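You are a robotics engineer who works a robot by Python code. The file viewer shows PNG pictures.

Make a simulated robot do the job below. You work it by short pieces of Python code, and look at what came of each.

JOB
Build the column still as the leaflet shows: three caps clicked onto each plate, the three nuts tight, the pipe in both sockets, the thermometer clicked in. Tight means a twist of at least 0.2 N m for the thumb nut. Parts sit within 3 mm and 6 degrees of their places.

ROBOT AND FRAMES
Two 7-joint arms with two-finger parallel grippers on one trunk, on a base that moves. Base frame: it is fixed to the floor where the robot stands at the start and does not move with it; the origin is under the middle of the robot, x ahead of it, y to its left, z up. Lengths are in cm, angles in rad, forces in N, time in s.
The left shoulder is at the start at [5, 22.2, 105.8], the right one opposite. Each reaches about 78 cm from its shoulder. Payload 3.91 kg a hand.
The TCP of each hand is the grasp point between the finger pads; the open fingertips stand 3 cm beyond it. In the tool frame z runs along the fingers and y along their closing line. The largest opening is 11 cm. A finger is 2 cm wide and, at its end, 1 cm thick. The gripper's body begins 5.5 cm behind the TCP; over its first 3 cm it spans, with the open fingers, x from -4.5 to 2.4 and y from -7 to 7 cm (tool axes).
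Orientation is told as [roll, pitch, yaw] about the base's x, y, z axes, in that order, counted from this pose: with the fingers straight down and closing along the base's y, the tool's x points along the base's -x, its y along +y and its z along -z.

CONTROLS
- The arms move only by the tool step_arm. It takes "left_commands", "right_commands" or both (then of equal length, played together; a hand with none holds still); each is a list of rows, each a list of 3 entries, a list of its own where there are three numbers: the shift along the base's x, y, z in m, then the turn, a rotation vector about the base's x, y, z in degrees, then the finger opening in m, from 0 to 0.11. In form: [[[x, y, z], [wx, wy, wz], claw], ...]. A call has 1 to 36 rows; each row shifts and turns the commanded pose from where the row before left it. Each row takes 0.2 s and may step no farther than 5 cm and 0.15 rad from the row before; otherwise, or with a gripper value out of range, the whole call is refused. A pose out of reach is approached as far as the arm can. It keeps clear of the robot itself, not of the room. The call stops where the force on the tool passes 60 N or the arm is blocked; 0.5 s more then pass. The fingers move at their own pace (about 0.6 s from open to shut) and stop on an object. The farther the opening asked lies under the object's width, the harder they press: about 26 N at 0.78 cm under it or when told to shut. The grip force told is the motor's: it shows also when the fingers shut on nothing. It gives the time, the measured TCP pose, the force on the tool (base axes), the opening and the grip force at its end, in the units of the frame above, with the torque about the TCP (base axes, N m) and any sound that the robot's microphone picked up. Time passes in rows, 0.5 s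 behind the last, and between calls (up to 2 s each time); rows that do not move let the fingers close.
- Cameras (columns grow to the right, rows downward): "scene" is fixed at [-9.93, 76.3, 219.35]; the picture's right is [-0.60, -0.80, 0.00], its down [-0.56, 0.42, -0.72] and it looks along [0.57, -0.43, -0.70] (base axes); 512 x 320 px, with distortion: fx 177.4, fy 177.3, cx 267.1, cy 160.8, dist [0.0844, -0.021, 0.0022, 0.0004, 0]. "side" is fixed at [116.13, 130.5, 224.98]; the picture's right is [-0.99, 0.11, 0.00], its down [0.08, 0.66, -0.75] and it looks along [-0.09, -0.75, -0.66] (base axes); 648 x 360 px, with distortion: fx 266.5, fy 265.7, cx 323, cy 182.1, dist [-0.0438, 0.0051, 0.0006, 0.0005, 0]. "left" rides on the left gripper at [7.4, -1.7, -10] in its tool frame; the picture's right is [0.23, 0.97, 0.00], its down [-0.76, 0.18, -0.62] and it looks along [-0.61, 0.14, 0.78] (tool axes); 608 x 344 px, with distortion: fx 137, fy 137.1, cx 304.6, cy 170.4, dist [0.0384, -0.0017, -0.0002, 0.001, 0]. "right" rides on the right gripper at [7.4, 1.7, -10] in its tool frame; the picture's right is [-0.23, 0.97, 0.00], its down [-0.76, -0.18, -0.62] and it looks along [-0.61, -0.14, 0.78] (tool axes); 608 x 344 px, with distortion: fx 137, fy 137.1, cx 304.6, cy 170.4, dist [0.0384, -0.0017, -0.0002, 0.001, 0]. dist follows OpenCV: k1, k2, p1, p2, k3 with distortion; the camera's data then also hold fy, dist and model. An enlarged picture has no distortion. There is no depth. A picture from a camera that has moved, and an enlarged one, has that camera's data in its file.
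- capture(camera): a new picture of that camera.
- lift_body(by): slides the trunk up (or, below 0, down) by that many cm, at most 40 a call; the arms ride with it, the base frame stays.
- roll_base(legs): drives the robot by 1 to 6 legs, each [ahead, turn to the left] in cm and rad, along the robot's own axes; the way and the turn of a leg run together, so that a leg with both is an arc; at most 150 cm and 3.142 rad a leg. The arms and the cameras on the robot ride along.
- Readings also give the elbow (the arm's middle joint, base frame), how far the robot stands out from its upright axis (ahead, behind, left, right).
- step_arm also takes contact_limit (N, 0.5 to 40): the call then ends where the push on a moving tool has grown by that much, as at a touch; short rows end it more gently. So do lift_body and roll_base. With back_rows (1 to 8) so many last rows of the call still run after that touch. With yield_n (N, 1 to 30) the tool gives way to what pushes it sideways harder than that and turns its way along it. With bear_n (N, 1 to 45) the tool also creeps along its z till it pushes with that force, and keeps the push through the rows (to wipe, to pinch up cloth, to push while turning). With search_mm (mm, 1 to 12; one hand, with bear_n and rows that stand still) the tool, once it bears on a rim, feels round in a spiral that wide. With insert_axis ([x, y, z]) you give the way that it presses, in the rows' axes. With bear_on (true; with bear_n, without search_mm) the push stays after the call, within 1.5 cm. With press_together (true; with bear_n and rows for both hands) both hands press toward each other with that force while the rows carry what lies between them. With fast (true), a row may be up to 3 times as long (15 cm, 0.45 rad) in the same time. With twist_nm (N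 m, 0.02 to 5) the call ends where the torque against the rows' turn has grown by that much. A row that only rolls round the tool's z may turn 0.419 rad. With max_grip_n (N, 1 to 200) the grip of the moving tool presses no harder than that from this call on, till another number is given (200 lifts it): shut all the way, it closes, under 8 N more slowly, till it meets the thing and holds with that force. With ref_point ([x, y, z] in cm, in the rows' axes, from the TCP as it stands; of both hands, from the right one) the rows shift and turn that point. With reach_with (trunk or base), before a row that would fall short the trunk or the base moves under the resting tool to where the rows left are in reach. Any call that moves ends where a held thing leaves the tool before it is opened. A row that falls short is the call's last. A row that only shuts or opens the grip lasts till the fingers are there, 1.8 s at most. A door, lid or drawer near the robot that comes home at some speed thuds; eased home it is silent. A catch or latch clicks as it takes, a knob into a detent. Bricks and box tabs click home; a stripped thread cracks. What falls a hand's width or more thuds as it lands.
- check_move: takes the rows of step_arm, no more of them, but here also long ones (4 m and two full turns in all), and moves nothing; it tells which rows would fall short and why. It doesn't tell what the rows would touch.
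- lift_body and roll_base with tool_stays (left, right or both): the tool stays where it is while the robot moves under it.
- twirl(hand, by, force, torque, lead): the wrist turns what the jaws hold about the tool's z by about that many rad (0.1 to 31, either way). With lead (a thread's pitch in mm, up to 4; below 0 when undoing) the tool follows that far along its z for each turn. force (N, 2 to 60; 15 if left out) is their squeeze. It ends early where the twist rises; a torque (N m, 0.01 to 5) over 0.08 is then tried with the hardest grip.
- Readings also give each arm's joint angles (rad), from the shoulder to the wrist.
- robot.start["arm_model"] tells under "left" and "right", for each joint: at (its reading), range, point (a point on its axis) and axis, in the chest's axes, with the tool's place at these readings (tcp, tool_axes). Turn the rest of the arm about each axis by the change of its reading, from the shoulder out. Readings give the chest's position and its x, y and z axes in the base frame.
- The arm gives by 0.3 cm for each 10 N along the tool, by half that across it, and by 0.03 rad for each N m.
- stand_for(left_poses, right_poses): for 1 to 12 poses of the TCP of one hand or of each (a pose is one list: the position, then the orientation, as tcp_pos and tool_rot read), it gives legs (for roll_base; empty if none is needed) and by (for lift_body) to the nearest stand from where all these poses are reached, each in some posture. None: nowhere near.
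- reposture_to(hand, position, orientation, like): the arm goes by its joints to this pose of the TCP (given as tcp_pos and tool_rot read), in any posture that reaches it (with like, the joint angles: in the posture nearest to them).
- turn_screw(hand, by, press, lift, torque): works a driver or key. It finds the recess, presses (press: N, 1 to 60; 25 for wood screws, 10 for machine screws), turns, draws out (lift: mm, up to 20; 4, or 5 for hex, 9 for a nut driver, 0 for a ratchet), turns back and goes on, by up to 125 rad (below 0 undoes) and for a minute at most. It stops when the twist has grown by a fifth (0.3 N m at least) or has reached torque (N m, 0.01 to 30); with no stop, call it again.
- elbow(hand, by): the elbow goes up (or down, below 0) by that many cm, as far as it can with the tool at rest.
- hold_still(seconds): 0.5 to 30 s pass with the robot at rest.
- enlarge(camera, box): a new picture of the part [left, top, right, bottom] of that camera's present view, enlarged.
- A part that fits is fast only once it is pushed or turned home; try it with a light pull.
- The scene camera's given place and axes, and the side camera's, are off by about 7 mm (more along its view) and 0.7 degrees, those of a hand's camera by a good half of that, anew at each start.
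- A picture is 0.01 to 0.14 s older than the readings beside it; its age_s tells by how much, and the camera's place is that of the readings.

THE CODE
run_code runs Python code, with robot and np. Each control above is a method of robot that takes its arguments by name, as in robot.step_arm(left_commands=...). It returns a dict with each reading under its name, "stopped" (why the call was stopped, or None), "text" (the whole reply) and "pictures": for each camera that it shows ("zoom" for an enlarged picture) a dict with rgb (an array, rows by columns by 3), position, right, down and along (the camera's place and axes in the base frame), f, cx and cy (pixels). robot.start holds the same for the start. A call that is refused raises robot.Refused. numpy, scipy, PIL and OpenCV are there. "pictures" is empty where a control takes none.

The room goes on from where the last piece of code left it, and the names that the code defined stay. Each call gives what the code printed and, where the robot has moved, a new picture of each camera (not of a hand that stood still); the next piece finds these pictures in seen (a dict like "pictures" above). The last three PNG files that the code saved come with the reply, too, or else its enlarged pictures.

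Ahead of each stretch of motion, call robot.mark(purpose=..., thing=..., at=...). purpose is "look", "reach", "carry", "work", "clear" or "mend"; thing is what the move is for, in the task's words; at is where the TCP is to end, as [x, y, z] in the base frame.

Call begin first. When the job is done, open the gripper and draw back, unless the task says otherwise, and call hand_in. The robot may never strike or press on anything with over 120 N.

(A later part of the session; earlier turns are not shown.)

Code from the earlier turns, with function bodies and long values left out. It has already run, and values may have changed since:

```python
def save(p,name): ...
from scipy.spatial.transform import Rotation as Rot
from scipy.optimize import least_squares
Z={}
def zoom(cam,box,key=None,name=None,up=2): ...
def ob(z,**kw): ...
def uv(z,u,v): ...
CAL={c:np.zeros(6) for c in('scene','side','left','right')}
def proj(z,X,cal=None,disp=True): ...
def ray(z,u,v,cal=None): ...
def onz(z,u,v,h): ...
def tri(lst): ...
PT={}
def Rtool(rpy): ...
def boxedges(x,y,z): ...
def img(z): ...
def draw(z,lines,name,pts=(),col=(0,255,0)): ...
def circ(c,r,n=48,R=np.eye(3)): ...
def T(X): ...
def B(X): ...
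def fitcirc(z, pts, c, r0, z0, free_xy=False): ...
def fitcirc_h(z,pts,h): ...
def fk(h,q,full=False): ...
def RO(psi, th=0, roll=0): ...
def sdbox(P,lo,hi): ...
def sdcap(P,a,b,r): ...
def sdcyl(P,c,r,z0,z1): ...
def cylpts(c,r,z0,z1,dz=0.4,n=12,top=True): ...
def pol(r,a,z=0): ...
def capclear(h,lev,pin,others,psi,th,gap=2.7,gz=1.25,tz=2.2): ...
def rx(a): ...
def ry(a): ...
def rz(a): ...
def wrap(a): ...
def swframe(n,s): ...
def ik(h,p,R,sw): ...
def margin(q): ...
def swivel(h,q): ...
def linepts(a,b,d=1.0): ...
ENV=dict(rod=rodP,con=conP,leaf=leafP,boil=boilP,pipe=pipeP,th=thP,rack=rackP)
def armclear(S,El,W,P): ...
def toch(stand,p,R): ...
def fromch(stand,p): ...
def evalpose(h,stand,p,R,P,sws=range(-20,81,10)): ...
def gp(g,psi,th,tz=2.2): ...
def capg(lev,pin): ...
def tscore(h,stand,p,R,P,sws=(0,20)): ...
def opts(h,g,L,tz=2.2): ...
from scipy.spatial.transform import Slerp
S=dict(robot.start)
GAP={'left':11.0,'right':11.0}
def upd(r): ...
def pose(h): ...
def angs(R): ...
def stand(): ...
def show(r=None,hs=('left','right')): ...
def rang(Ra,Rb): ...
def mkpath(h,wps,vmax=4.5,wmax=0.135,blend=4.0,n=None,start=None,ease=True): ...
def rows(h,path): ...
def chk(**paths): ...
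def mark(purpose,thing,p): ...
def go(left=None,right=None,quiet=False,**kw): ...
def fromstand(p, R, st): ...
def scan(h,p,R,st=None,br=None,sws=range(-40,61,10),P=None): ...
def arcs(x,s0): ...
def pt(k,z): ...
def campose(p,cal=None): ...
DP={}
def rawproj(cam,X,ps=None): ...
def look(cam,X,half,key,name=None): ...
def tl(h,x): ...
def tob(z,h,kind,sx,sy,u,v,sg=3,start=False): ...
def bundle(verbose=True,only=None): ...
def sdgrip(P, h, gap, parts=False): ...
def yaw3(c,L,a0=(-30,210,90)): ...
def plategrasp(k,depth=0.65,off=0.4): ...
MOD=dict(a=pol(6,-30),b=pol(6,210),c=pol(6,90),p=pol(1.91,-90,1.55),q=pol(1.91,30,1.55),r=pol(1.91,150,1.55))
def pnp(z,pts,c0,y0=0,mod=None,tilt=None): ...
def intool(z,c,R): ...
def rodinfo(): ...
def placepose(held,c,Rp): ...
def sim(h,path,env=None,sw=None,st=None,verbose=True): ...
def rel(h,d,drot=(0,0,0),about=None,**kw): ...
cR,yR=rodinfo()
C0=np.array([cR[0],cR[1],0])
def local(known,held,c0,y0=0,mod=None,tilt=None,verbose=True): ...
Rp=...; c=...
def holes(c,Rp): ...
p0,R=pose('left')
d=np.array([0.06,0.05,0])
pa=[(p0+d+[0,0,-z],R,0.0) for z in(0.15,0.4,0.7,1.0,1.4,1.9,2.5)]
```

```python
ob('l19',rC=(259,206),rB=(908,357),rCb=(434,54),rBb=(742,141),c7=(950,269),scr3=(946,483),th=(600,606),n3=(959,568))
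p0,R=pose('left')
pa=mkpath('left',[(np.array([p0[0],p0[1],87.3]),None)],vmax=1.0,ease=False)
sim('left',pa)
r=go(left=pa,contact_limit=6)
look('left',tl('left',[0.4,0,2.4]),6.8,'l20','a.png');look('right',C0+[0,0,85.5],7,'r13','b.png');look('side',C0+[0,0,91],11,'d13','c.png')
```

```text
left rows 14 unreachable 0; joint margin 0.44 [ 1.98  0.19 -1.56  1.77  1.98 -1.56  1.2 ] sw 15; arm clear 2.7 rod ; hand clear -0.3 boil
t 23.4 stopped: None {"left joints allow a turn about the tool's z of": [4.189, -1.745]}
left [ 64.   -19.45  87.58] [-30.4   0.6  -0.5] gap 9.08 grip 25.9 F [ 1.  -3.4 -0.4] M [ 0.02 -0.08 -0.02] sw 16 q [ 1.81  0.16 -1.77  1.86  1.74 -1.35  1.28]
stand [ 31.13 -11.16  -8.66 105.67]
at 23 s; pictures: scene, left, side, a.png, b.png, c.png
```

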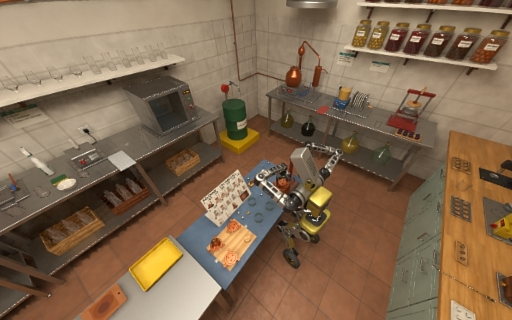

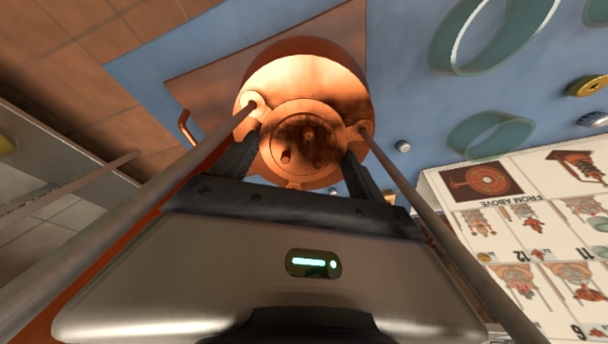

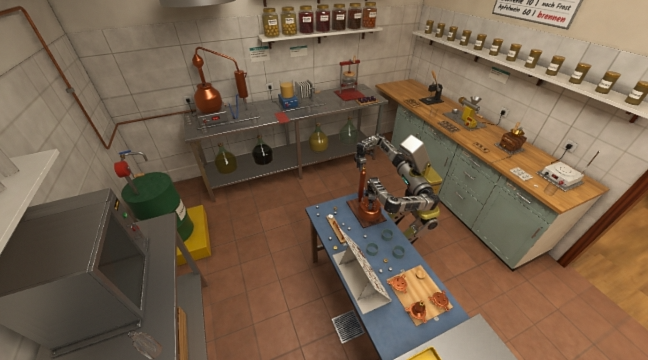

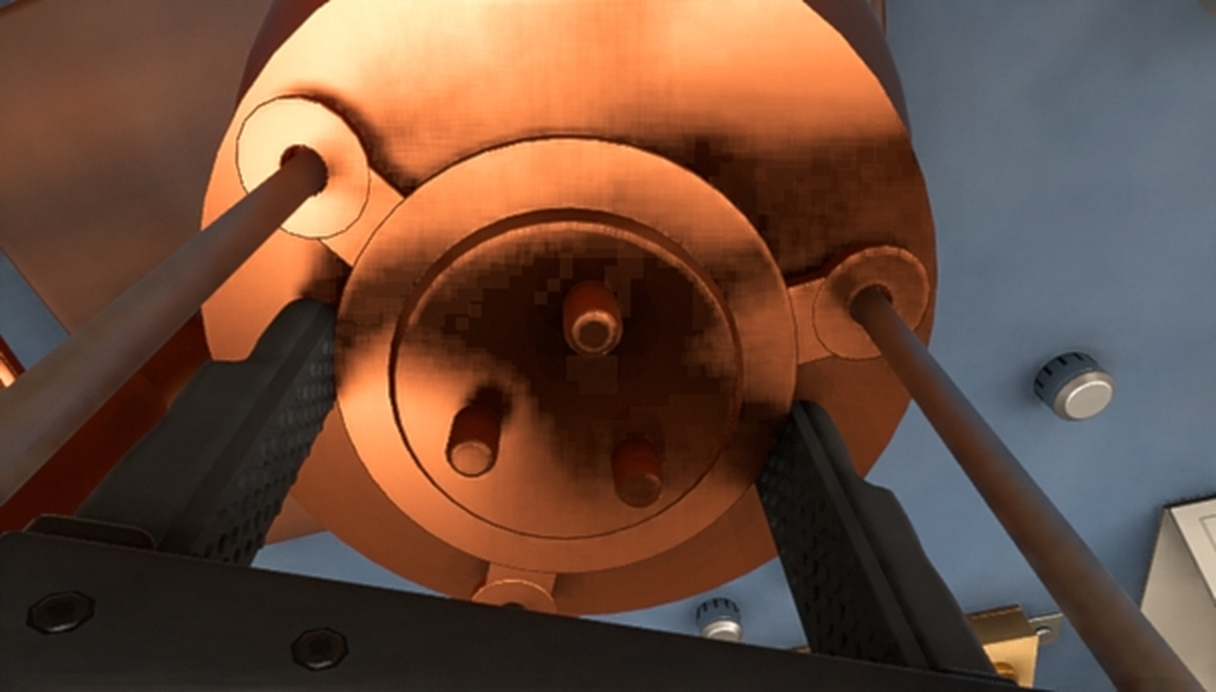

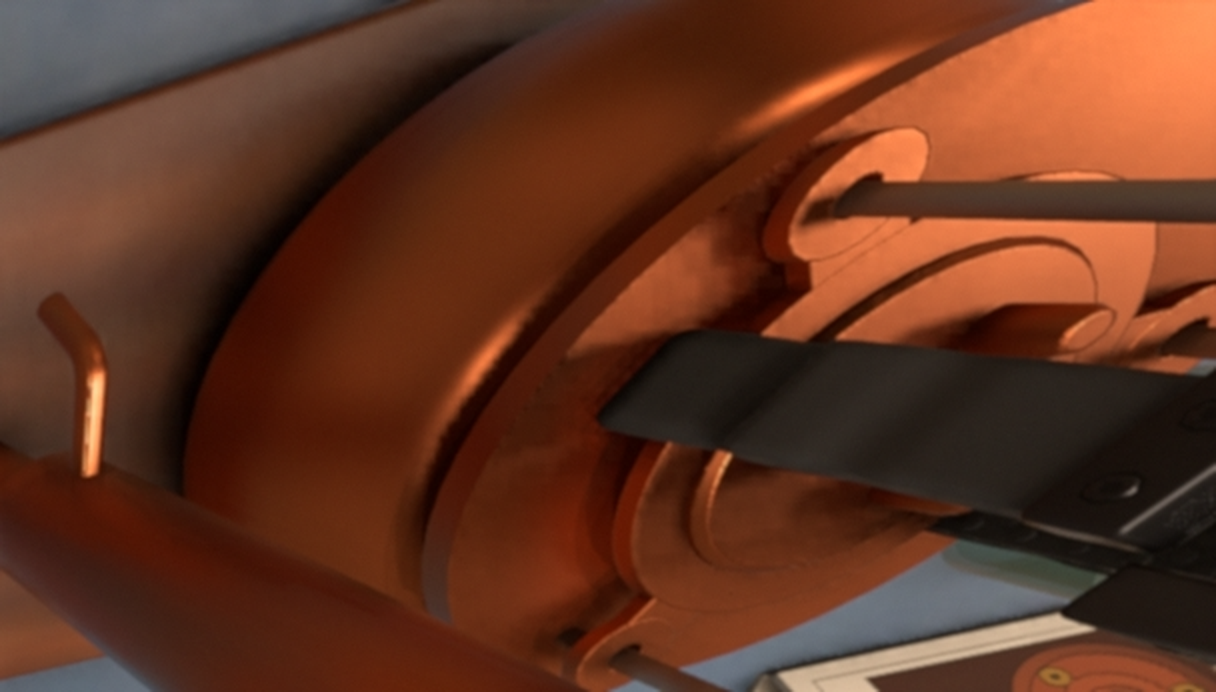

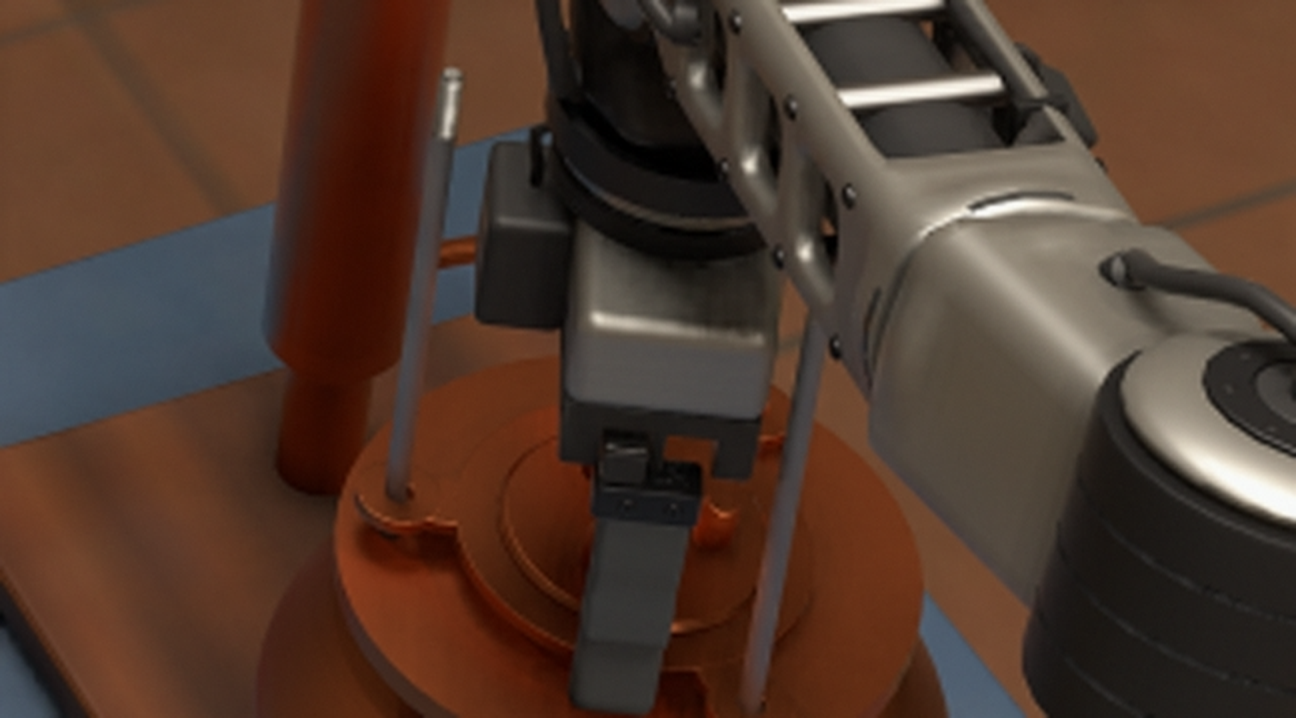

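```python
p0,R=pose('left')
mark('clear','first plate',p0+[0,0,16])
r=go(left=[(p0,R,9.9),(p0+[0,0,0.8],R,9.9),(p0+[0,0,2.5],R,9.9)])
look('left',C0+[0,0,85],6.8,'l21','a.png');look('right',C0+[0,0,85.5],7,'r14','b.png')
print({k:proj('l21',C0+[0,0,84.85]+rz(np.radians(yR))@MOD[k]).round().tolist() for k in MOD})
```

```text
t 25.8 stopped: None {"left joints allow a turn about the tool's z of": [4.189, -2.443]}
left [ 63.95 -19.44  89.83] [-30.3   0.5  -0.3] gap 9.87 grip 0.0 F [-0.7 -0.3  0.4] M [0.02 0.01 0.02] sw 16 q [ 1.84  0.17 -1.72  1.85  1.79 -1.39  1.26]
stand [ 31.12 -11.14  -8.66 105.67]
{'a': [506.0, 648.0], 'b': [287.0, 174.0], 'c': [889.0, 323.0], 'p': [461.0, 481.0], 'q': [638.0, 517.0], 'r': [588.0, 350.0]}
at 26 s; pictures: scene, left, side, a.png, b.png
```

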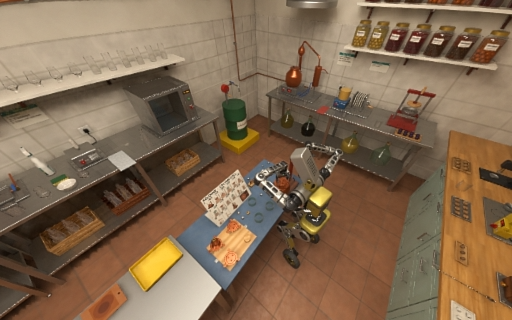

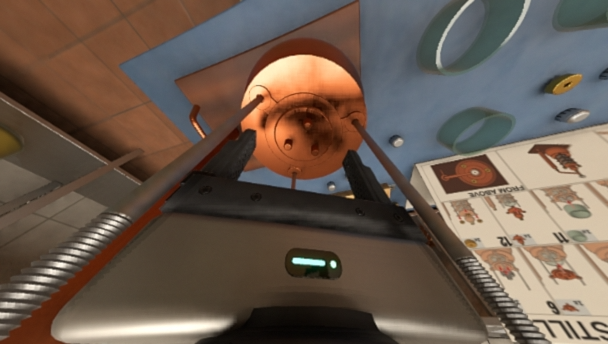

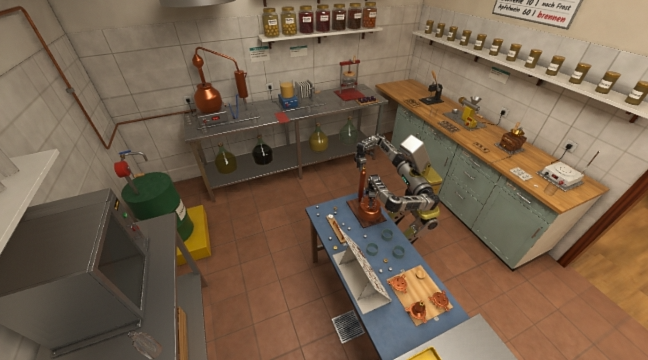

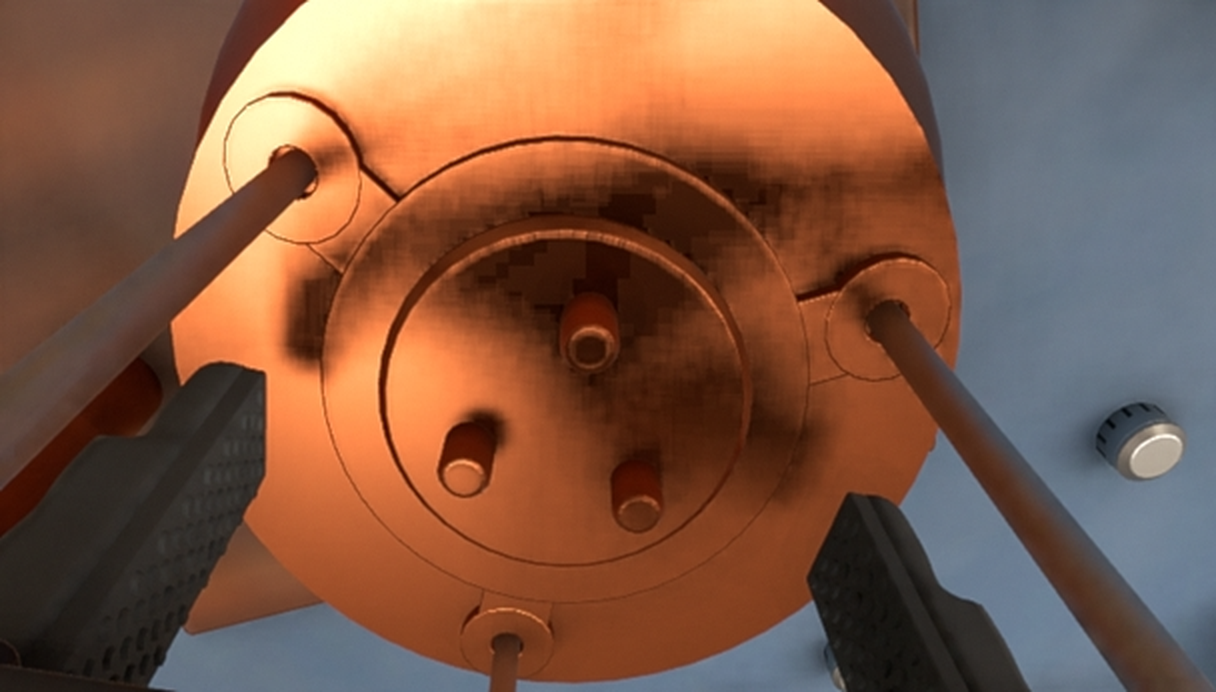

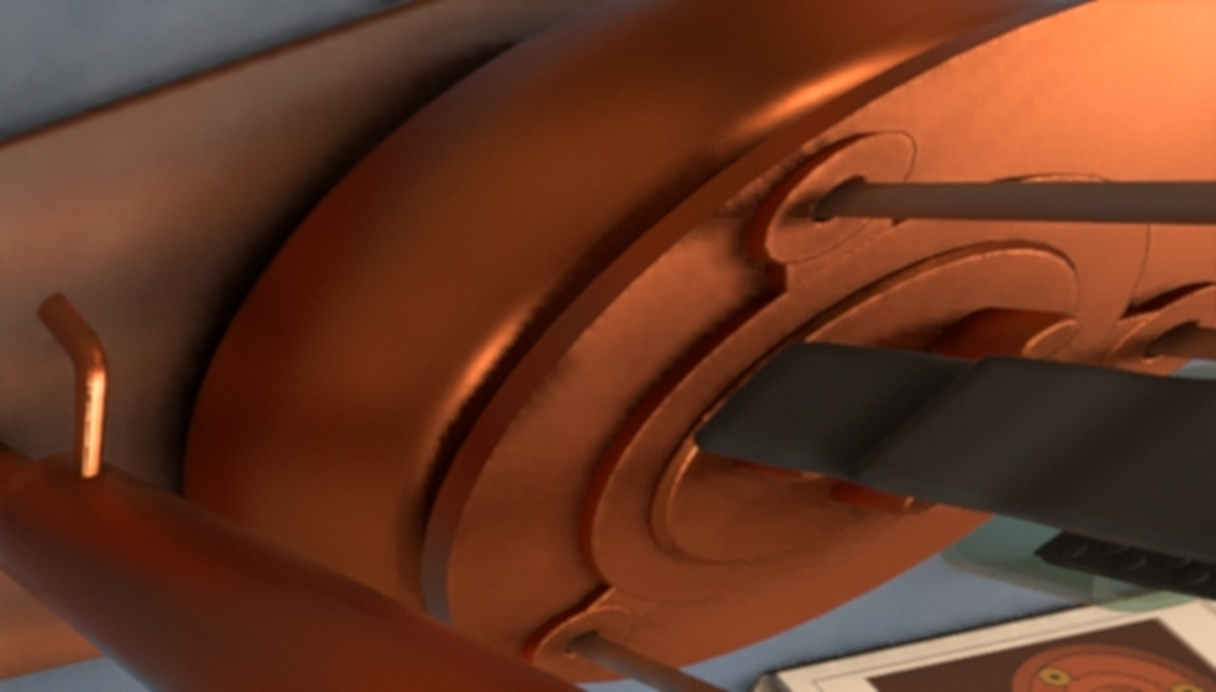

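```python
c,Rp=local({'l21':dict(c7=(1155,452))},{'l21':dict(b=(293,171),c=(888,320),a=(506,643),p=(462,478),q=(637,514),r=(591,348)),'r14':dict(b=(840,198),a=(583,642),r=(1053,338),c=(1170,340))},C0+[0,0,84.9],tilt=0.1)
PL={0:(c,Rp)}
look('left',PT['rB']-[0,0,1],0.8,'l22','a.png')
PK=dict(S='p',F='q',N='r')
def pinpos(lev,pin):
    if lev in PL: c,R=PL[lev]
    else: c,R=PL[0];c=c+[0,0,4.4*lev]
    return c+R@MOD[PK[pin]]
def capgrip(th):  # grasp point (tool z=2.2) above the cap's bottom
    t=np.radians(abs(th));return max(0.8*np.cos(t)+np.sin(t)+0.28,1.25)
def cappose(bot,psi,th,dx=0): 
    R=RO(psi,th);h=rz(np.radians(psi))@[-1,0,0];return np.array(bot)+[0,0,capgrip(th)]-R[:,2]*2.2-dx*h,R
def capclear(h,lev,pin,others,psi,th,gap=2.7,dx=0):
    tcp,R=cappose(pinpos(lev,pin)-[0,0,1.15],psi,th,dx);zb=pinpos(lev,pin)[2]-1.15
    O=[cylpts(pinpos(lev,k),1.1,zb,zb+1.9) if k in others else cylpts(pinpos(lev,k),.48,zb,zb+1.15) for k in PK if k!=pin]
    a=sdgrip((np.vstack(O)-tcp)@R,h,gap).min()
    P=np.vstack([ENV['rod'],ENV['con']]);D=[sdgrip((P-tcp-[0,0,dz])@R,h,gap,True) for dz in(0,1.5,3,5)]
    b=min((v.min(),k) for d in D for k,v in d.items())
    return a,b
for lev in(0,1):
  for pin,oth,L in(('S','',[(a,b) for a in(15,22,30,35,38) for b in(0,4,8)]),('F','S',[(-150,35),(-150,40),(30,-35),(30,-40),(-90,0),(-95,5),(-100,8),(-105,8)]),('N','SF',[(-30,33),(-30,36),(-30,40)])):
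    print(lev,pin,[(a,b,round(float(x),1),round(float(y[0]),1),y[1]) for a,b in L for x,y in[capclear('left',lev,pin,oth,a,b)]])
for pin,a,b in(('S',30,0),('F',-150,38),('F',30,-38),('F',-95,5),('N',-30,38)):
    print(pin,a,b,end=' ');scan('left',*cappose(pinpos(0,pin)-[0,0,1.15],a,b),sws=range(-10,51,10))
```

```text
part [ 63.781 -19.213  84.712] rot [-0.01 -0.04 -1.  ] res 1.3 pose noise [array([ 0.06, -0.01,  0.03]), array([-0.01,  0.02,  0.01])]
0 S [(15, 0, 0.4, 0.2, 'side'), (15, 4, 0.4, 0.4, 'arm'), (15, 8, 0.4, -0.5, 'wr'), (22, 0, 0.5, 0.7, 'side'), (22, 4, 0.5, 0.5, 'wr'), (22, 8, 0.5, -0.5, 'wr'), (30, 0, 0.5, 1.3, 'body'), (30, 4, 0.5, 0.5, 'wr'), (30, 8, 0.5, -0.4, 'wr'), (35, 0, 0.5, 0.9, 'body'), (35, 4, 0.5, 0.6, 'wr'), (35, 8, 0.5, -0.3, 'wr'), (38, 0, 0.4, 0.7, 'body'), (38, 4, 0.4, 0.6, 'wr'), (38, 8, 0.4, -0.2, 'wr')]
0 F [(-150, 35, 0.5, 1.1, 'body'), (-150, 40, 0.5, 1.7, 'body'), (30, -35, 0.5, 1.1, 'body'), (30, -40, 0.5, 1.7, 'body'), (-90, 0, 0.5, -0.1, 'arm'), (-95, 5, 0.5, 0.3, 'wr'), (-100, 8, 0.4, -0.2, 'wr'), (-105, 8, 0.4, -0.1, 'wr')]
0 N [(-30, 33, 0.5, 0.7, 'body'), (-30, 36, 0.5, 1.1, 'body'), (-30, 40, 0.5, 1.7, 'body')]
1 S [(15, 0, 0.4, 0.2, 'side'), (15, 4, 0.4, 0.6, 'side'), (15, 8, 0.4, 1.2, 'side'), (22, 0, 0.5, 0.7, 'side'), (22, 4, 0.5, 0.8, 'side'), (22, 8, 0.5, 1.2, 'side'), (30, 0, 0.5, 1.3, 'body'), (30, 4, 0.5, 1.3, 'side'), (30, 8, 0.5, 1.1, 'body'), (35, 0, 0.5, 0.9, 'body'), (35, 4, 0.5, 1.5, 'body'), (35, 8, 0.5, 0.9, 'body'), (38, 0, 0.4, 0.7, 'body'), (38, 4, 0.4, 1.3, 'body'), (38, 8, 0.4, 0.8, 'body')]
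1 F [(-150, 35, 0.5, 1.1, 'body'), (-150, 40, 0.5, 1.7, 'body'), (30, -35, 0.5, 1.1, 'body'), (30, -40, 0.5, 1.7, 'body'), (-90, 0, 0.5, 1.2, 'side'), (-95, 5, 0.5, 1.4, 'body'), (-100, 8, 0.4, 0.7, 'body'), (-105, 8, 0.4, 0.5, 'body')]
1 N [(-30, 33, 0.5, 0.8, 'body'), (-30, 36, 0.5, 1.1, 'body'), (-30, 40, 0.5, 1.7, 'body')]
S 30 0 d=40 -10:0.27(j6)/2 0:0.41(j6)/3 10:0.52(j2)/4 20:0.50(j2)/4 30:0.46(j2)/4 40:0.41(j2)/4 50:0.34(j2)/4
F -150 38 d=43 -10:0.54(j6)/9 0:0.65(j6)/9 10:0.55(j5)/9 20:0.39(j5)/9 30:0.22(j5)/9 40:0.04(j5)/9 50:-0.15(j5)/9
F 30 -38 d=43 -10:0.54(j6)/9 0:0.65(j6)/9 10:0.55(j5)/9 20:0.39(j5)/9 30:0.22(j5)/9 40:0.04(j5)/9 50:-0.15(j5)/9
F -95 5 d=37 -10:0.35(j6)/3 0:0.50(j6)/3 10:0.61(j4)/3 20:0.61(j4)/4 30:0.60(j3)/4 40:0.47(j3)/4 50:0.35(j3)/4
N -30 38 d=25 -10:0.10(j4)/7 0:0.10(j4)/7 10:0.10(j4)/7 20:0.10(j4)/8 30:0.10(j4)/8 40:0.10(j4)/8 50:0.10(j4)/8
at 26 s; pictures: a.png
```

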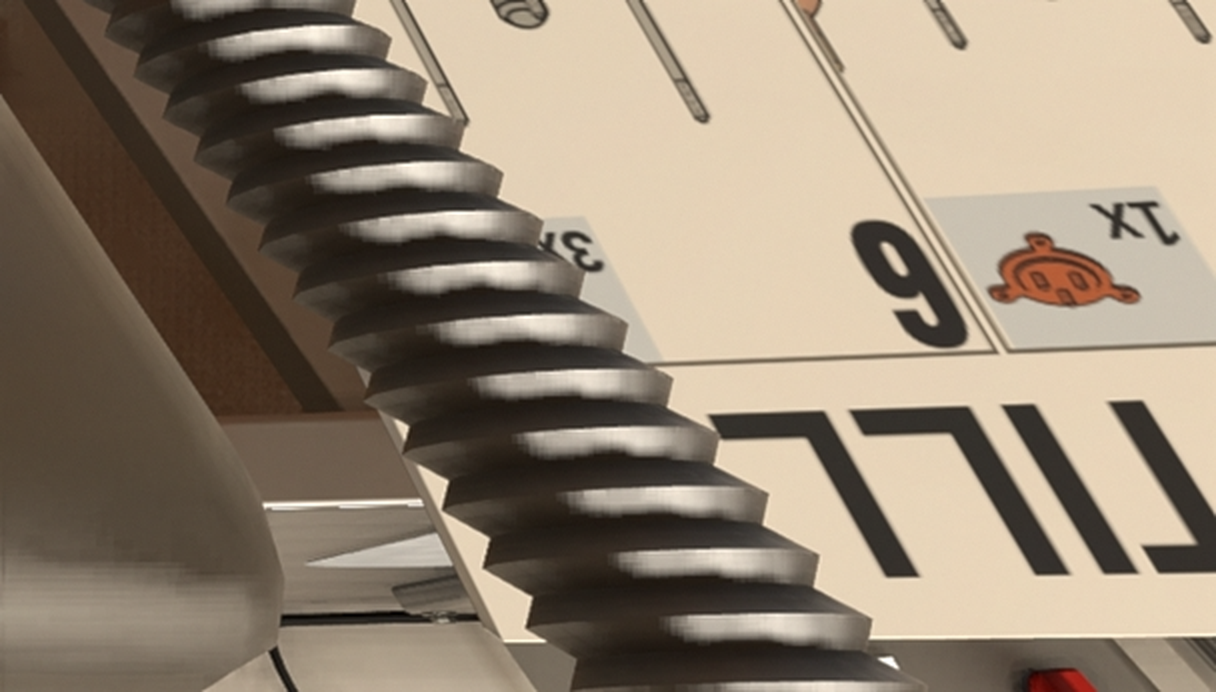

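```python
def online(z,u,v,xy):
    o,d=ray(z,u,v);t=((np.array(xy[:2])-o[:2])@d[:2])/(d[:2]@d[:2]);return o+t*d
print('pitch',(online('l22',872,620,PT['rB'])-online('l22',390,40,PT['rB']))[2]/12,(online('l22',526,625,PT['rB'])-online('l22',134,74,PT['rB']))[2]/11)
TZ=71.8
GL={k:cylpts(PT[k],4,72,75.8,1.2,16,False) for k in('g1','g2','g3')}
def envnow(*skip):
    e=dict(ENV)
    for k in LOOSE:
        if k not in skip: e[k]=GL[k] if k in GL else cylpts(PT[k],1.3 if k[0]=='n' else 1.1,72,73.7,.8,8)
    return e
LOOSE=['g1','g2','g3','n1','n2','n3']+['c%d'%i for i in range(1,10)]
ENV['boil']=np.vstack([cylpts(C0,7.2,84,84.4,1.5,24),cylpts(C0,8.6,76,82,2,24,False)])
ENV['rod']=np.vstack([cylpts(PT[k],.3,84.5,100.1,n=6) for k in('rA','rB','rC')])
p0,R=pose('left')
p,Rg=cappose(pt('c9',TZ),10,0)
pa=mkpath('left',[(p0+[0,0,3],R,9.0),(np.r_[p0[:2],105.5],R,5),(np.r_[p0[:2]+[4,13],105.5],RO(-20),3.7),(p+[0,-2,14],Rg,3.7),(p+[0,0,5],Rg),(p,Rg)],blend=3)
sim('left',pa,envnow('c9'));r=chk(left=pa)
print(np.array([x[0] for x in pa]).round(1)[:10])
```

```text
pitch 0.09069434442121604 0.09963196000328428
left rows 20 unreachable 0; joint margin 0.24 [-0.91  1.72  0.6   1.83  1.58 -1.24  0.69] sw 16; arm clear 6.4 rod ; hand clear 0.6 rod
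every row is in reach
[[ 64.  -19.4  91.4]
 [ 64.  -19.4  94.6]
 [ 64.  -19.4  99. ]
 [ 64.  -19.4 103.3]
 [ 64.6 -17.3 105.4]
 [ 65.9 -13.1 105.5]
 [ 67.2  -9.  105.5]
 [ 68.2  -5.  104.7]
 [ 69.   -1.1 102.7]
 [ 69.7   2.7 100.7]]
at 26 s; pictures: scene, side
```

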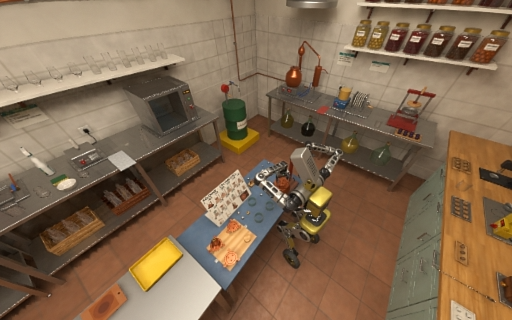

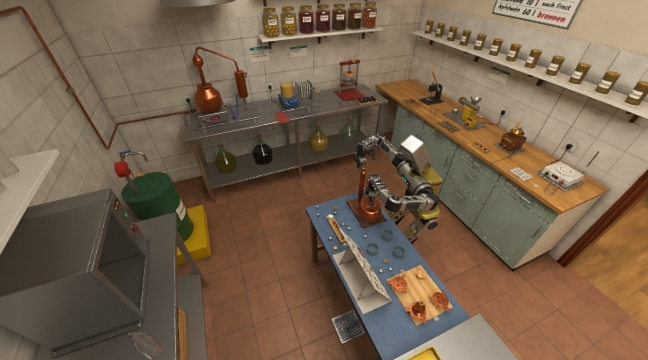

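```python
CMD={h:pose(h) for h in('left','right')}
def mkpath(h,wps,vmax=4.5,wmax=0.135,blend=4.0,n=None,start=None,ease=True):
    """wps: (p,R[,gap[,v]]); corners are rounded; returns (p,R,gap) per row"""
    p0,Ra=CMD[h] if start is None else start[:2]
    K=[(p0,Ra,GAP[h] if start is None else start[2],vmax)]
    for w in wps: K.append((np.array(w[0],float),K[-1][1] if w[1] is None else w[1],w[2] if len(w)>2 and w[2] is not None else K[-1][2],w[3] if len(w)>3 else vmax))
    seg=[max(np.linalg.norm(b[0]-a[0])/b[3],rang(a[1],b[1])/wmax,1e-3) for a,b in zip(K,K[1:])]
    s=np.r_[0,np.cumsum(seg)]; sl=Slerp(s,Rot.from_matrix([k[1] for k in K])); Pk=np.array([k[0] for k in K])
    def lin(t): return np.array([np.interp(t,s,Pk[:,i]) for i in range(3)])
    def pos(t):
        for i in range(1,len(K)-1):
            la=np.linalg.norm(Pk[i]-Pk[i-1]);lb=np.linalg.norm(Pk[i+1]-Pk[i])
            if la<1e-3 or lb<1e-3: continue
            b=min(blend,la*.45,lb*.45);ta=s[i]-seg[i-1]*b/la;tb=s[i]+seg[i]*b/lb
            if ta<t<tb:
                x=(t-ta)/(tb-ta);return (1-x)**2*lin(ta)+2*x*(1-x)*Pk[i]+x*x*lin(tb)
        return lin(t)
    N=n or (int(np.ceil(s[-1]+(2.0 if s[-1]>1 else 0))) if ease else int(np.ceil(s[-1])))
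    w=np.ones(N)
    if ease and N>=4: w[0]=.35;w[1]=.75;w[-1]=.3;w[-2]=.7
    ts=np.minimum(np.cumsum(w)/w.sum()*s[-1],s[-1])
    return [(pos(t),sl(t).as_matrix(),float(np.interp(t,s,[k[2] for k in K]))) for t in ts]
def rows(h,path):
    p,R=CMD[h];out=[]
    for q,Q,g in path:
        out.append([list(map(float,B(q-p)/100)),list(map(float,np.degrees(B(Rot.from_matrix(Q@R.T).as_rotvec())))),float(np.clip(g/100,0,.11))]);p,R=q,Q
    return out
def chk(**paths):
    r=robot.check_move(**{h+'_commands':rows(h,p[:36]) for h,p in paths.items()});print(r['text']);return 'every row' in r['text']
def go(left=None,right=None,quiet=False,k=0.4,**kw):
    a={};hs=[]
    for h,p in(('left',left),('right',right)):
        if p is not None: a[h+'_commands']=rows(h,p);hs.append((h,p))
    r=upd(robot.step_arm(**a,**kw))
    for h,p in hs:
        m,M=pose(h);GAP[h]=p[-1][2];e=m-p[-1][0];er=Rot.from_matrix(M@p[-1][1].T).as_rotvec()
        if r['stopped'] or any(x in kw for x in('bear_n','yield_n')) or np.linalg.norm(e)>0.8: CMD[h]=(m,M)
        else: CMD[h]=(p[-1][0]+k*e,Rot.from_rotvec(k*er).as_matrix()@p[-1][1])
        if not quiet: print('off',e.round(2),np.degrees(er).round(1))
    if not quiet: show(r,[h for h,p in hs])
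    return r
def show(r=None,hs=('left','right')):
    if r is not None:
        extra={k:v for k,v in r.items() if k not in robot.start and k not in('pictures',) and 'joints allow' not in k}
        print('t',r.get('time_s'),'stopped:',r['stopped'],extra if extra else '','trunk %.1f'%stand()[3])
    for h in hs:
        p,R=pose(h);q=np.array(S[h+'_joint angles'])
        print(' ',h,p.round(2),angs(R).round(1),'gap',S[h+'_finger_gap'],'grip',S[h+'_grip_force'],'F',T(S[h+'_wrist_force']).round(1),'M',T(S[h+'_wrist_torque']).round(2),'sw %.0f'%swivel(h,q),'q',q.round(2))
def rel(h,d,drot=(0,0,0),about=None,**kw):
    p,R=CMD[h];Q=Rot.from_rotvec(np.radians(drot)).as_matrix();a=p if about is None else np.array(about)
    return mkpath(h,[(a+Q@(p-a)+np.array(d),Q@R)],**kw)
p0,R=CMD['left']
pa=mkpath('left',[(np.r_[p0[:2],97],R,7.0,2.2),(np.r_[p0[:2],105.5],R,4.5),(np.r_[p0[:2]+[4,13],105.5],RO(-20),3.7),(p+[0,-2,14],Rg,3.7),(p+[0,0,5],Rg),(p,Rg,3.7,2.2)],blend=3)
sim('left',pa,envnow('c9'))
mark('reach','cap',p)
r=go(left=pa)
look('left',pt('c9',72.8),3,'l23','a.png');print(proj('l23',PT['c9']))
```

```text
left rows 23 unreachable 0; joint margin 0.26 [ 1.95  1.43 -2.31  1.81  1.54 -1.21  0.69] sw 16; arm clear 5.7 rod ; hand clear 0.6 rod
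off [-0.01  0.09  0.12] [ 0.1 -0.1 -0.2]
t 30.9 stopped: None  trunk 106.1
  left [73.92 26.64 75.37] [9.8 0.2 0.1] gap 3.68 grip 0.0 F [-0.5 -0.5 -0.3] M [0.   0.01 0.  ] sw 14 q [ 1.51  1.43 -1.89  1.78  1.48 -1.2   0.69]
[599.647 414.313]
at 31 s; pictures: scene, left, side, a.png
```

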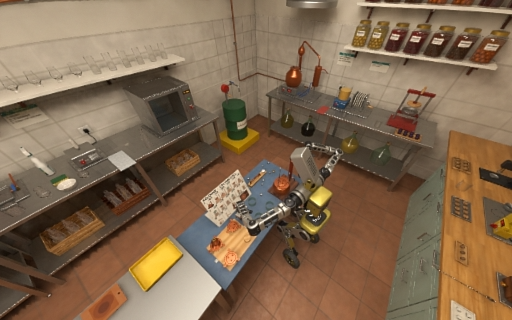

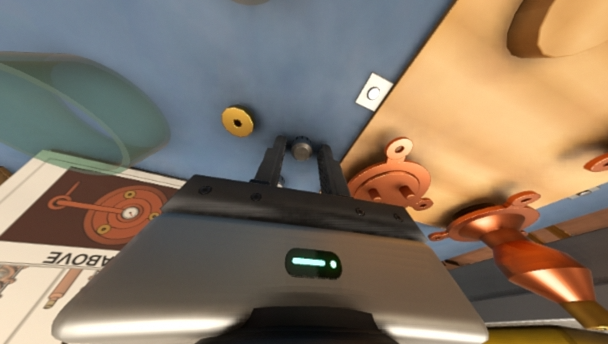

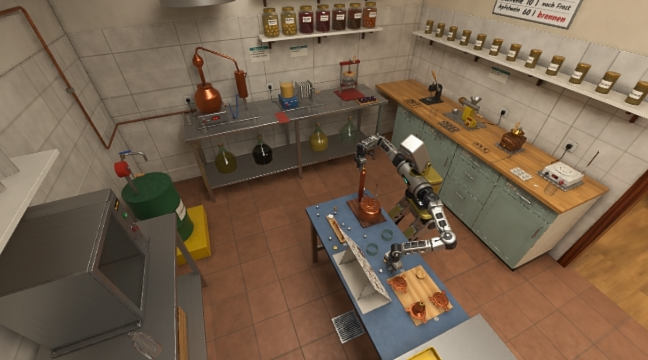

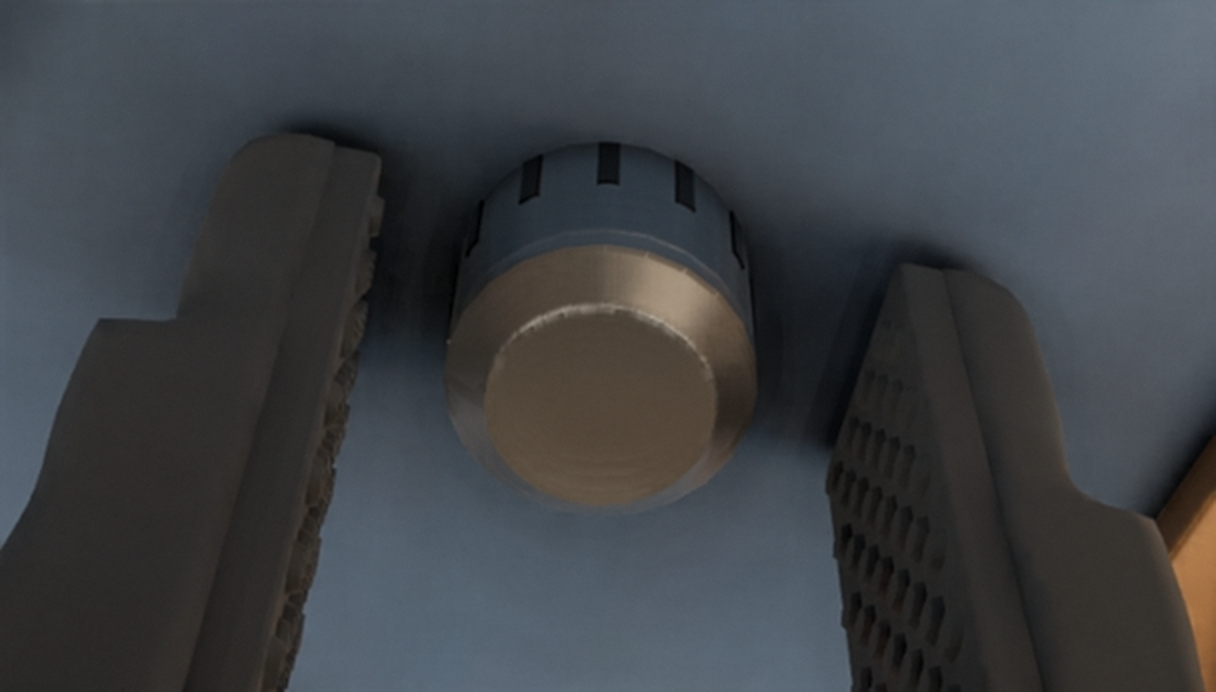

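```python
top=[(600,305),(715,405),(605,507),(486,400),(530,324),(690,345),(690,470),(520,470)]
c_=fitcirc_h('l23',top,73.66);print('top',c_)
print('shoulder',fitcirc('l23',[(600,245),(447,370),(757,385),(500,278),(700,282)],c_[0],1.1,73.4))
print('bottom',fitcirc('l23',[(610,142),(545,153),(680,160),(485,198),(733,208)],c_[0],1.1,71.8))
look('left',pt('n2',72.6),2.5,'l24','a.png');print(proj('l24',PT['n2']))
p0,R=CMD['left']
r=go(left=[(p0+[0,0,-.05],R,0.0)])
look('left',tl('left',[0,0,2.3]),2.6,'l25','b.png')
```

```text
top (array([73.878, 26.543,  0.805]), np.float64(0.028))
shoulder (array([ 1.095, 73.373]), np.float64(0.022))
bottom (array([ 1.128, 71.8  ]), np.float64(0.01))
[573.079 401.176]
off [-0.    0.06  0.12] [ 0.1 -0.1 -0.1]
t 31.9 stopped: None  trunk 106.1
  left [73.92 26.65 75.37] [9.8 0.2 0.1] gap 2.11 grip 26.0 F [0.  0.5 0. ] M [ 0.    0.01 -0.03] sw 14 q [ 1.51  1.43 -1.89  1.78  1.48 -1.2   0.69]
at 32 s; pictures: scene, left, side, a.png, b.png
```

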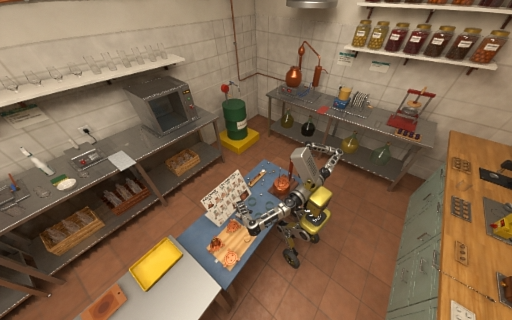

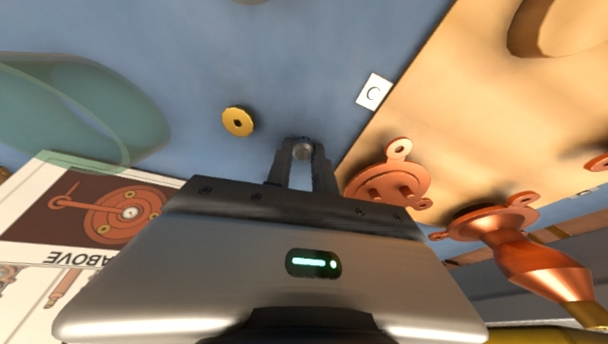

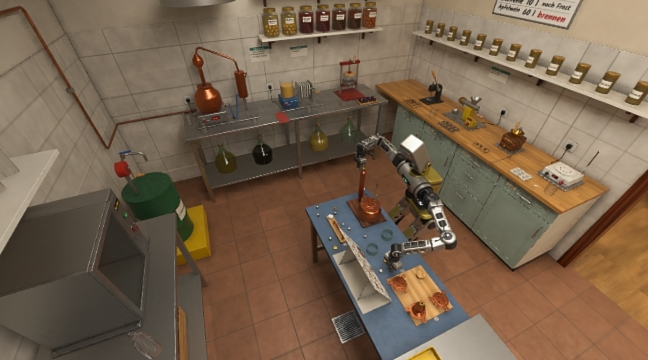

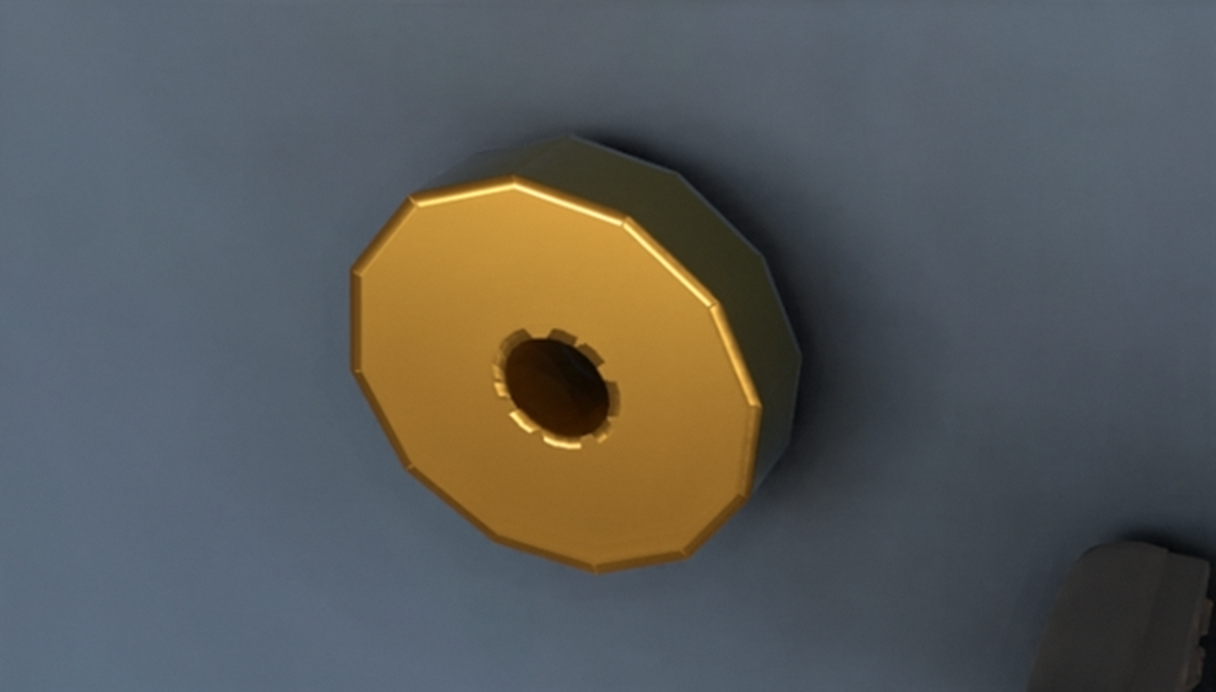

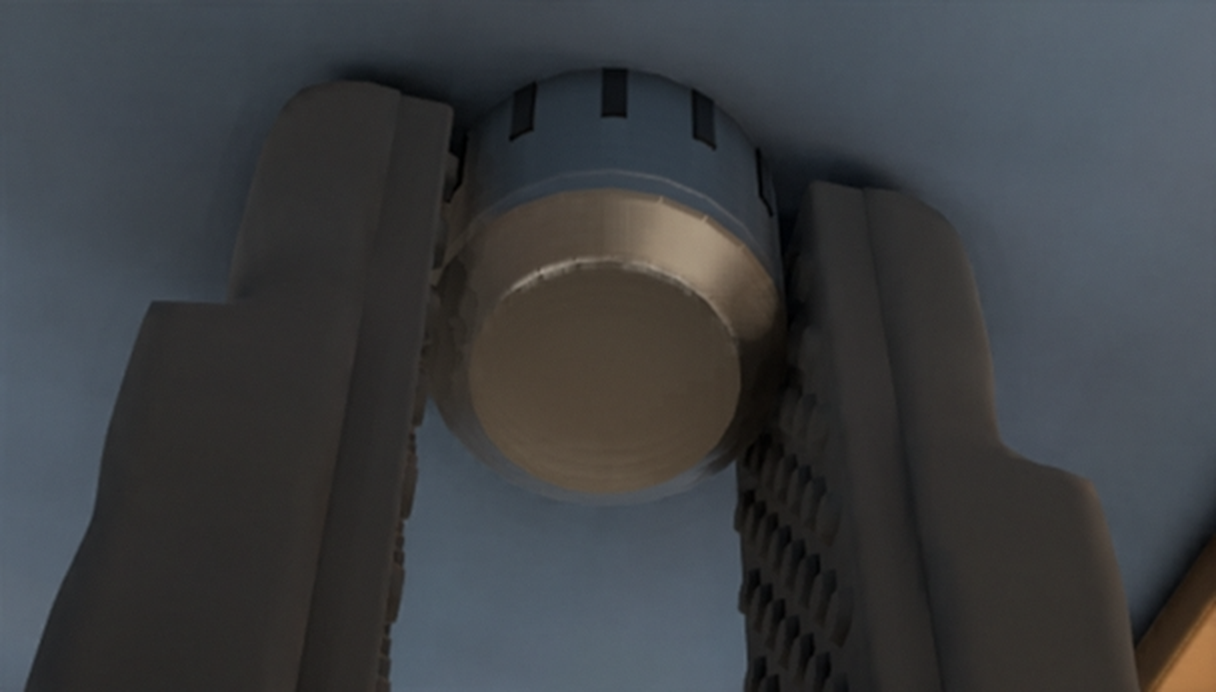

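```python
CAPH=1.86
def capin(z,u,v,ztop=73.66):
    p=Z[z];x=onz(z,u,v,ztop)-[0,0,CAPH];return (x-p['tcp'])@p['Rt'],p['Rt'].T
HELD=capin('l25',604,377);print(HELD[0],pose('left')[0])
LOOSE.remove('c9')
def capat(h,x,psi): # tool pose that puts the held cap's bottom at x, upright
    a=angs(HELD[1].T);R=rz(np.radians(psi-a[0]))@HELD[1].T;return np.array(x)-R@HELD[0],R
pin=pinpos(0,'S');print(pin)
p,R=capat('left',pin+[0,0,3.2],29.3)
p0,R0_=CMD['left']
pa=mkpath('left',[(p0+[0,0,8],None),(np.array([70,6,101]),RO(22)),(np.r_[p[:2]+[0.5,9],106],R),(np.r_[p[:2],106],R),(np.r_[p[:2],98],R,None,3.5),(p,R,None,2)],blend=3.5)
sim('left',pa,envnow())
if chk(left=pa):
    mark('carry','cap',p-[0,0,4.3]);r=go(left=pa)
    look('left',[pin+[0,0,3],pin,pinpos(0,'F'),pinpos(0,'N')],2.2,'l26','a.png');print({k:proj('l26',pinpos(0,k)).round() for k in PK},proj('l26',tl('left',HELD[0]+HELD[1]@[0,0,CAPH])))
```

```text
[0.102 0.019 3.57 ] [73.919 26.65  75.37 ]
[ 63.746 -21.122  86.263]
left rows 22 unreachable 0; joint margin 0.16 [-0.99  1.71  0.7   1.83  1.56 -1.26  0.69] sw 14; arm clear 8.0 rod ; hand clear 1.1 rod
every row is in reach
off [ 0.12 -0.13 -0.08] [-0.  -0.2 -0.2]
t 36.6 stopped: None  trunk 105.6
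  left [ 63.96 -21.23  92.95] [29.1  0.3  0. ] gap 2.11 grip 25.8 F [ 0.5 -0.2 -0.3] M [ 0.01 -0.01  0.  ] sw 21 q [ 1.96  0.1  -1.74  1.77  1.92 -1.39  2.26]
{'S': array([411., 190.]), 'F': array([518., 514.]), 'N': array([791., 270.])} [382.877 517.675]
at 37 s; pictures: scene, left, side, a.png
```

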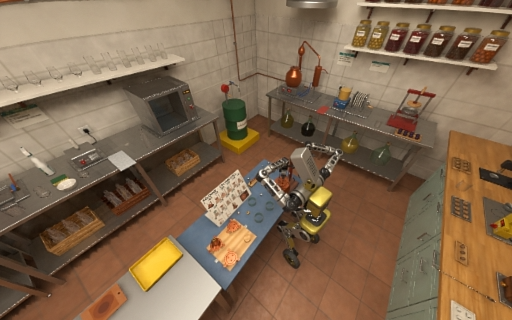

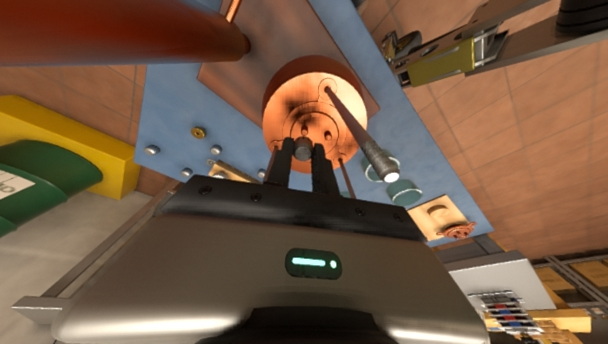

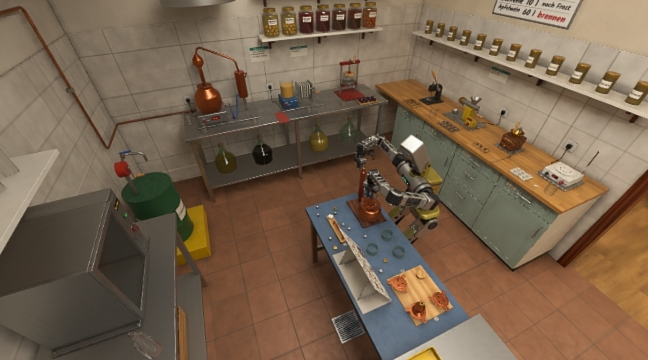

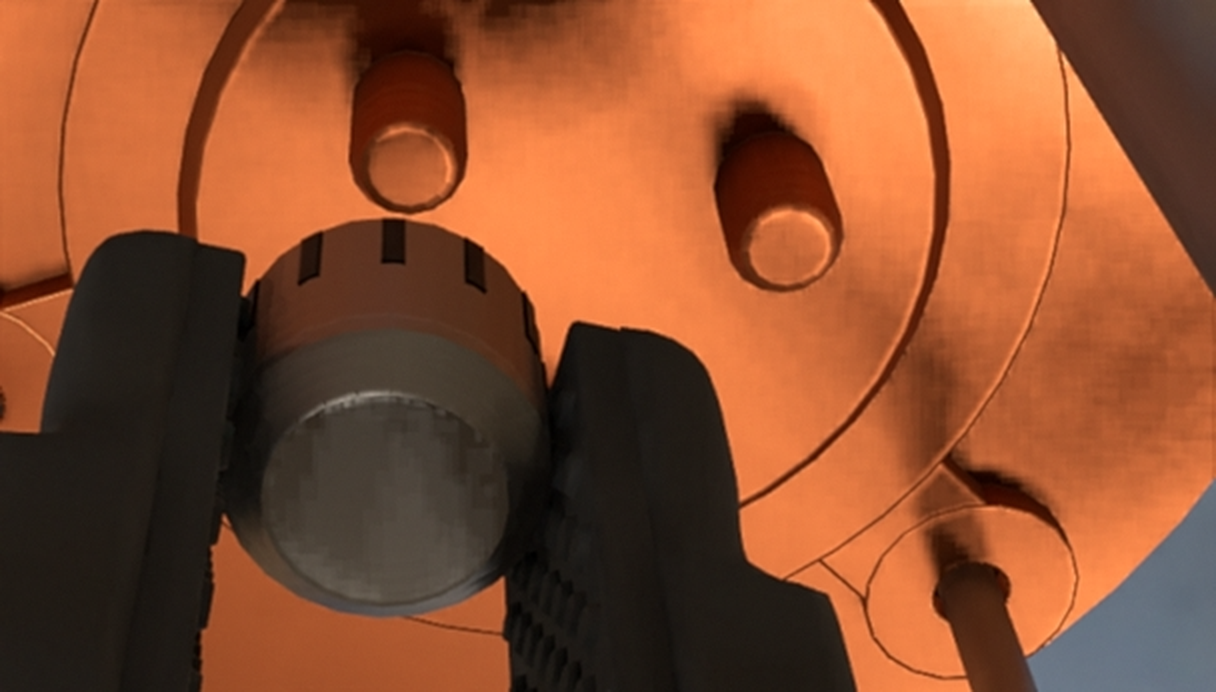

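```python
for z,pts in(('l25',[(452,104),(813,182)]),('l26',[(244,253),(572,322)]),('l23',[(381,155),(901,264)]),('l13',[(140,146),(1080,341)])):
    p=Z[z];print(z,p['f'],p['cx'],p['cy'],p['age_s'],'cam in tool',((p['on']-p['tcp'])@p['Rt']).round(3),(p['Rt'].T@p['Rn'])[:,2].round(4))
    for u,v in pts:
        o,d=ray(z,u,v);o=(o-p['tcp'])@p['Rt'];d=d@p['Rt'];print('   ',(o+d*(2.97-o[2])/d[2]).round(3))
for z,uvs in(('l25',(604,377)),('l26',(385,499))):
    p=Z[z];o,d=ray(z,*uvs);o=(o-p['tcp'])@p['Rt'];d=d@p['Rt'];print(z,(o+d*(1.71-o[2])/d[2]).round(3))
print(onz('l26',410,165,86.26),onz('l26',789,247,86.26),pinpos(0,'S'),pinpos(0,'N'),onz('l26',972,593,84.75),PT['rB'])
```

```text
l25 1187.0 317.9 331.5 0.032 cam in tool [ 7.164 -1.777 -9.935] [-0.606  0.143  0.782]
    [ 1.012 -1.128  2.97 ]
    [0.99  1.139 2.97 ]
l26 1082.5 206.5 380.2 0.037 cam in tool [ 7.257 -1.771 -9.834] [-0.607  0.141  0.782]
    [ 1.12  -1.143  2.97 ]
    [1.104 1.097 2.97 ]
l23 1011.3 323.3 326.1 0.031 cam in tool [ 7.159 -1.768 -9.945] [-0.606  0.143  0.782]
    [ 0.992 -1.898  2.97 ]
    [0.98  1.932 2.97 ]
l13 666.1 316.6 268.9 0.02 cam in tool [  7.122  -1.781 -10.044] [-0.606  0.141  0.783]
    [ 0.93  -5.292  2.97 ]
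    [0.908 5.28  2.97 ]
l25 [0.096 0.023 1.71 ]
l26 [0.238 0.007 1.71 ]
[ 63.589 -21.271  86.26 ] [ 62.01  -18.402  86.26 ] [ 63.746 -21.122  86.263] [ 62.142 -18.229  86.261] [ 63.708 -13.426  84.75 ] [ 63.804 -13.214 100.074]
at 37 s; pictures: none, as the robot has not moved
```

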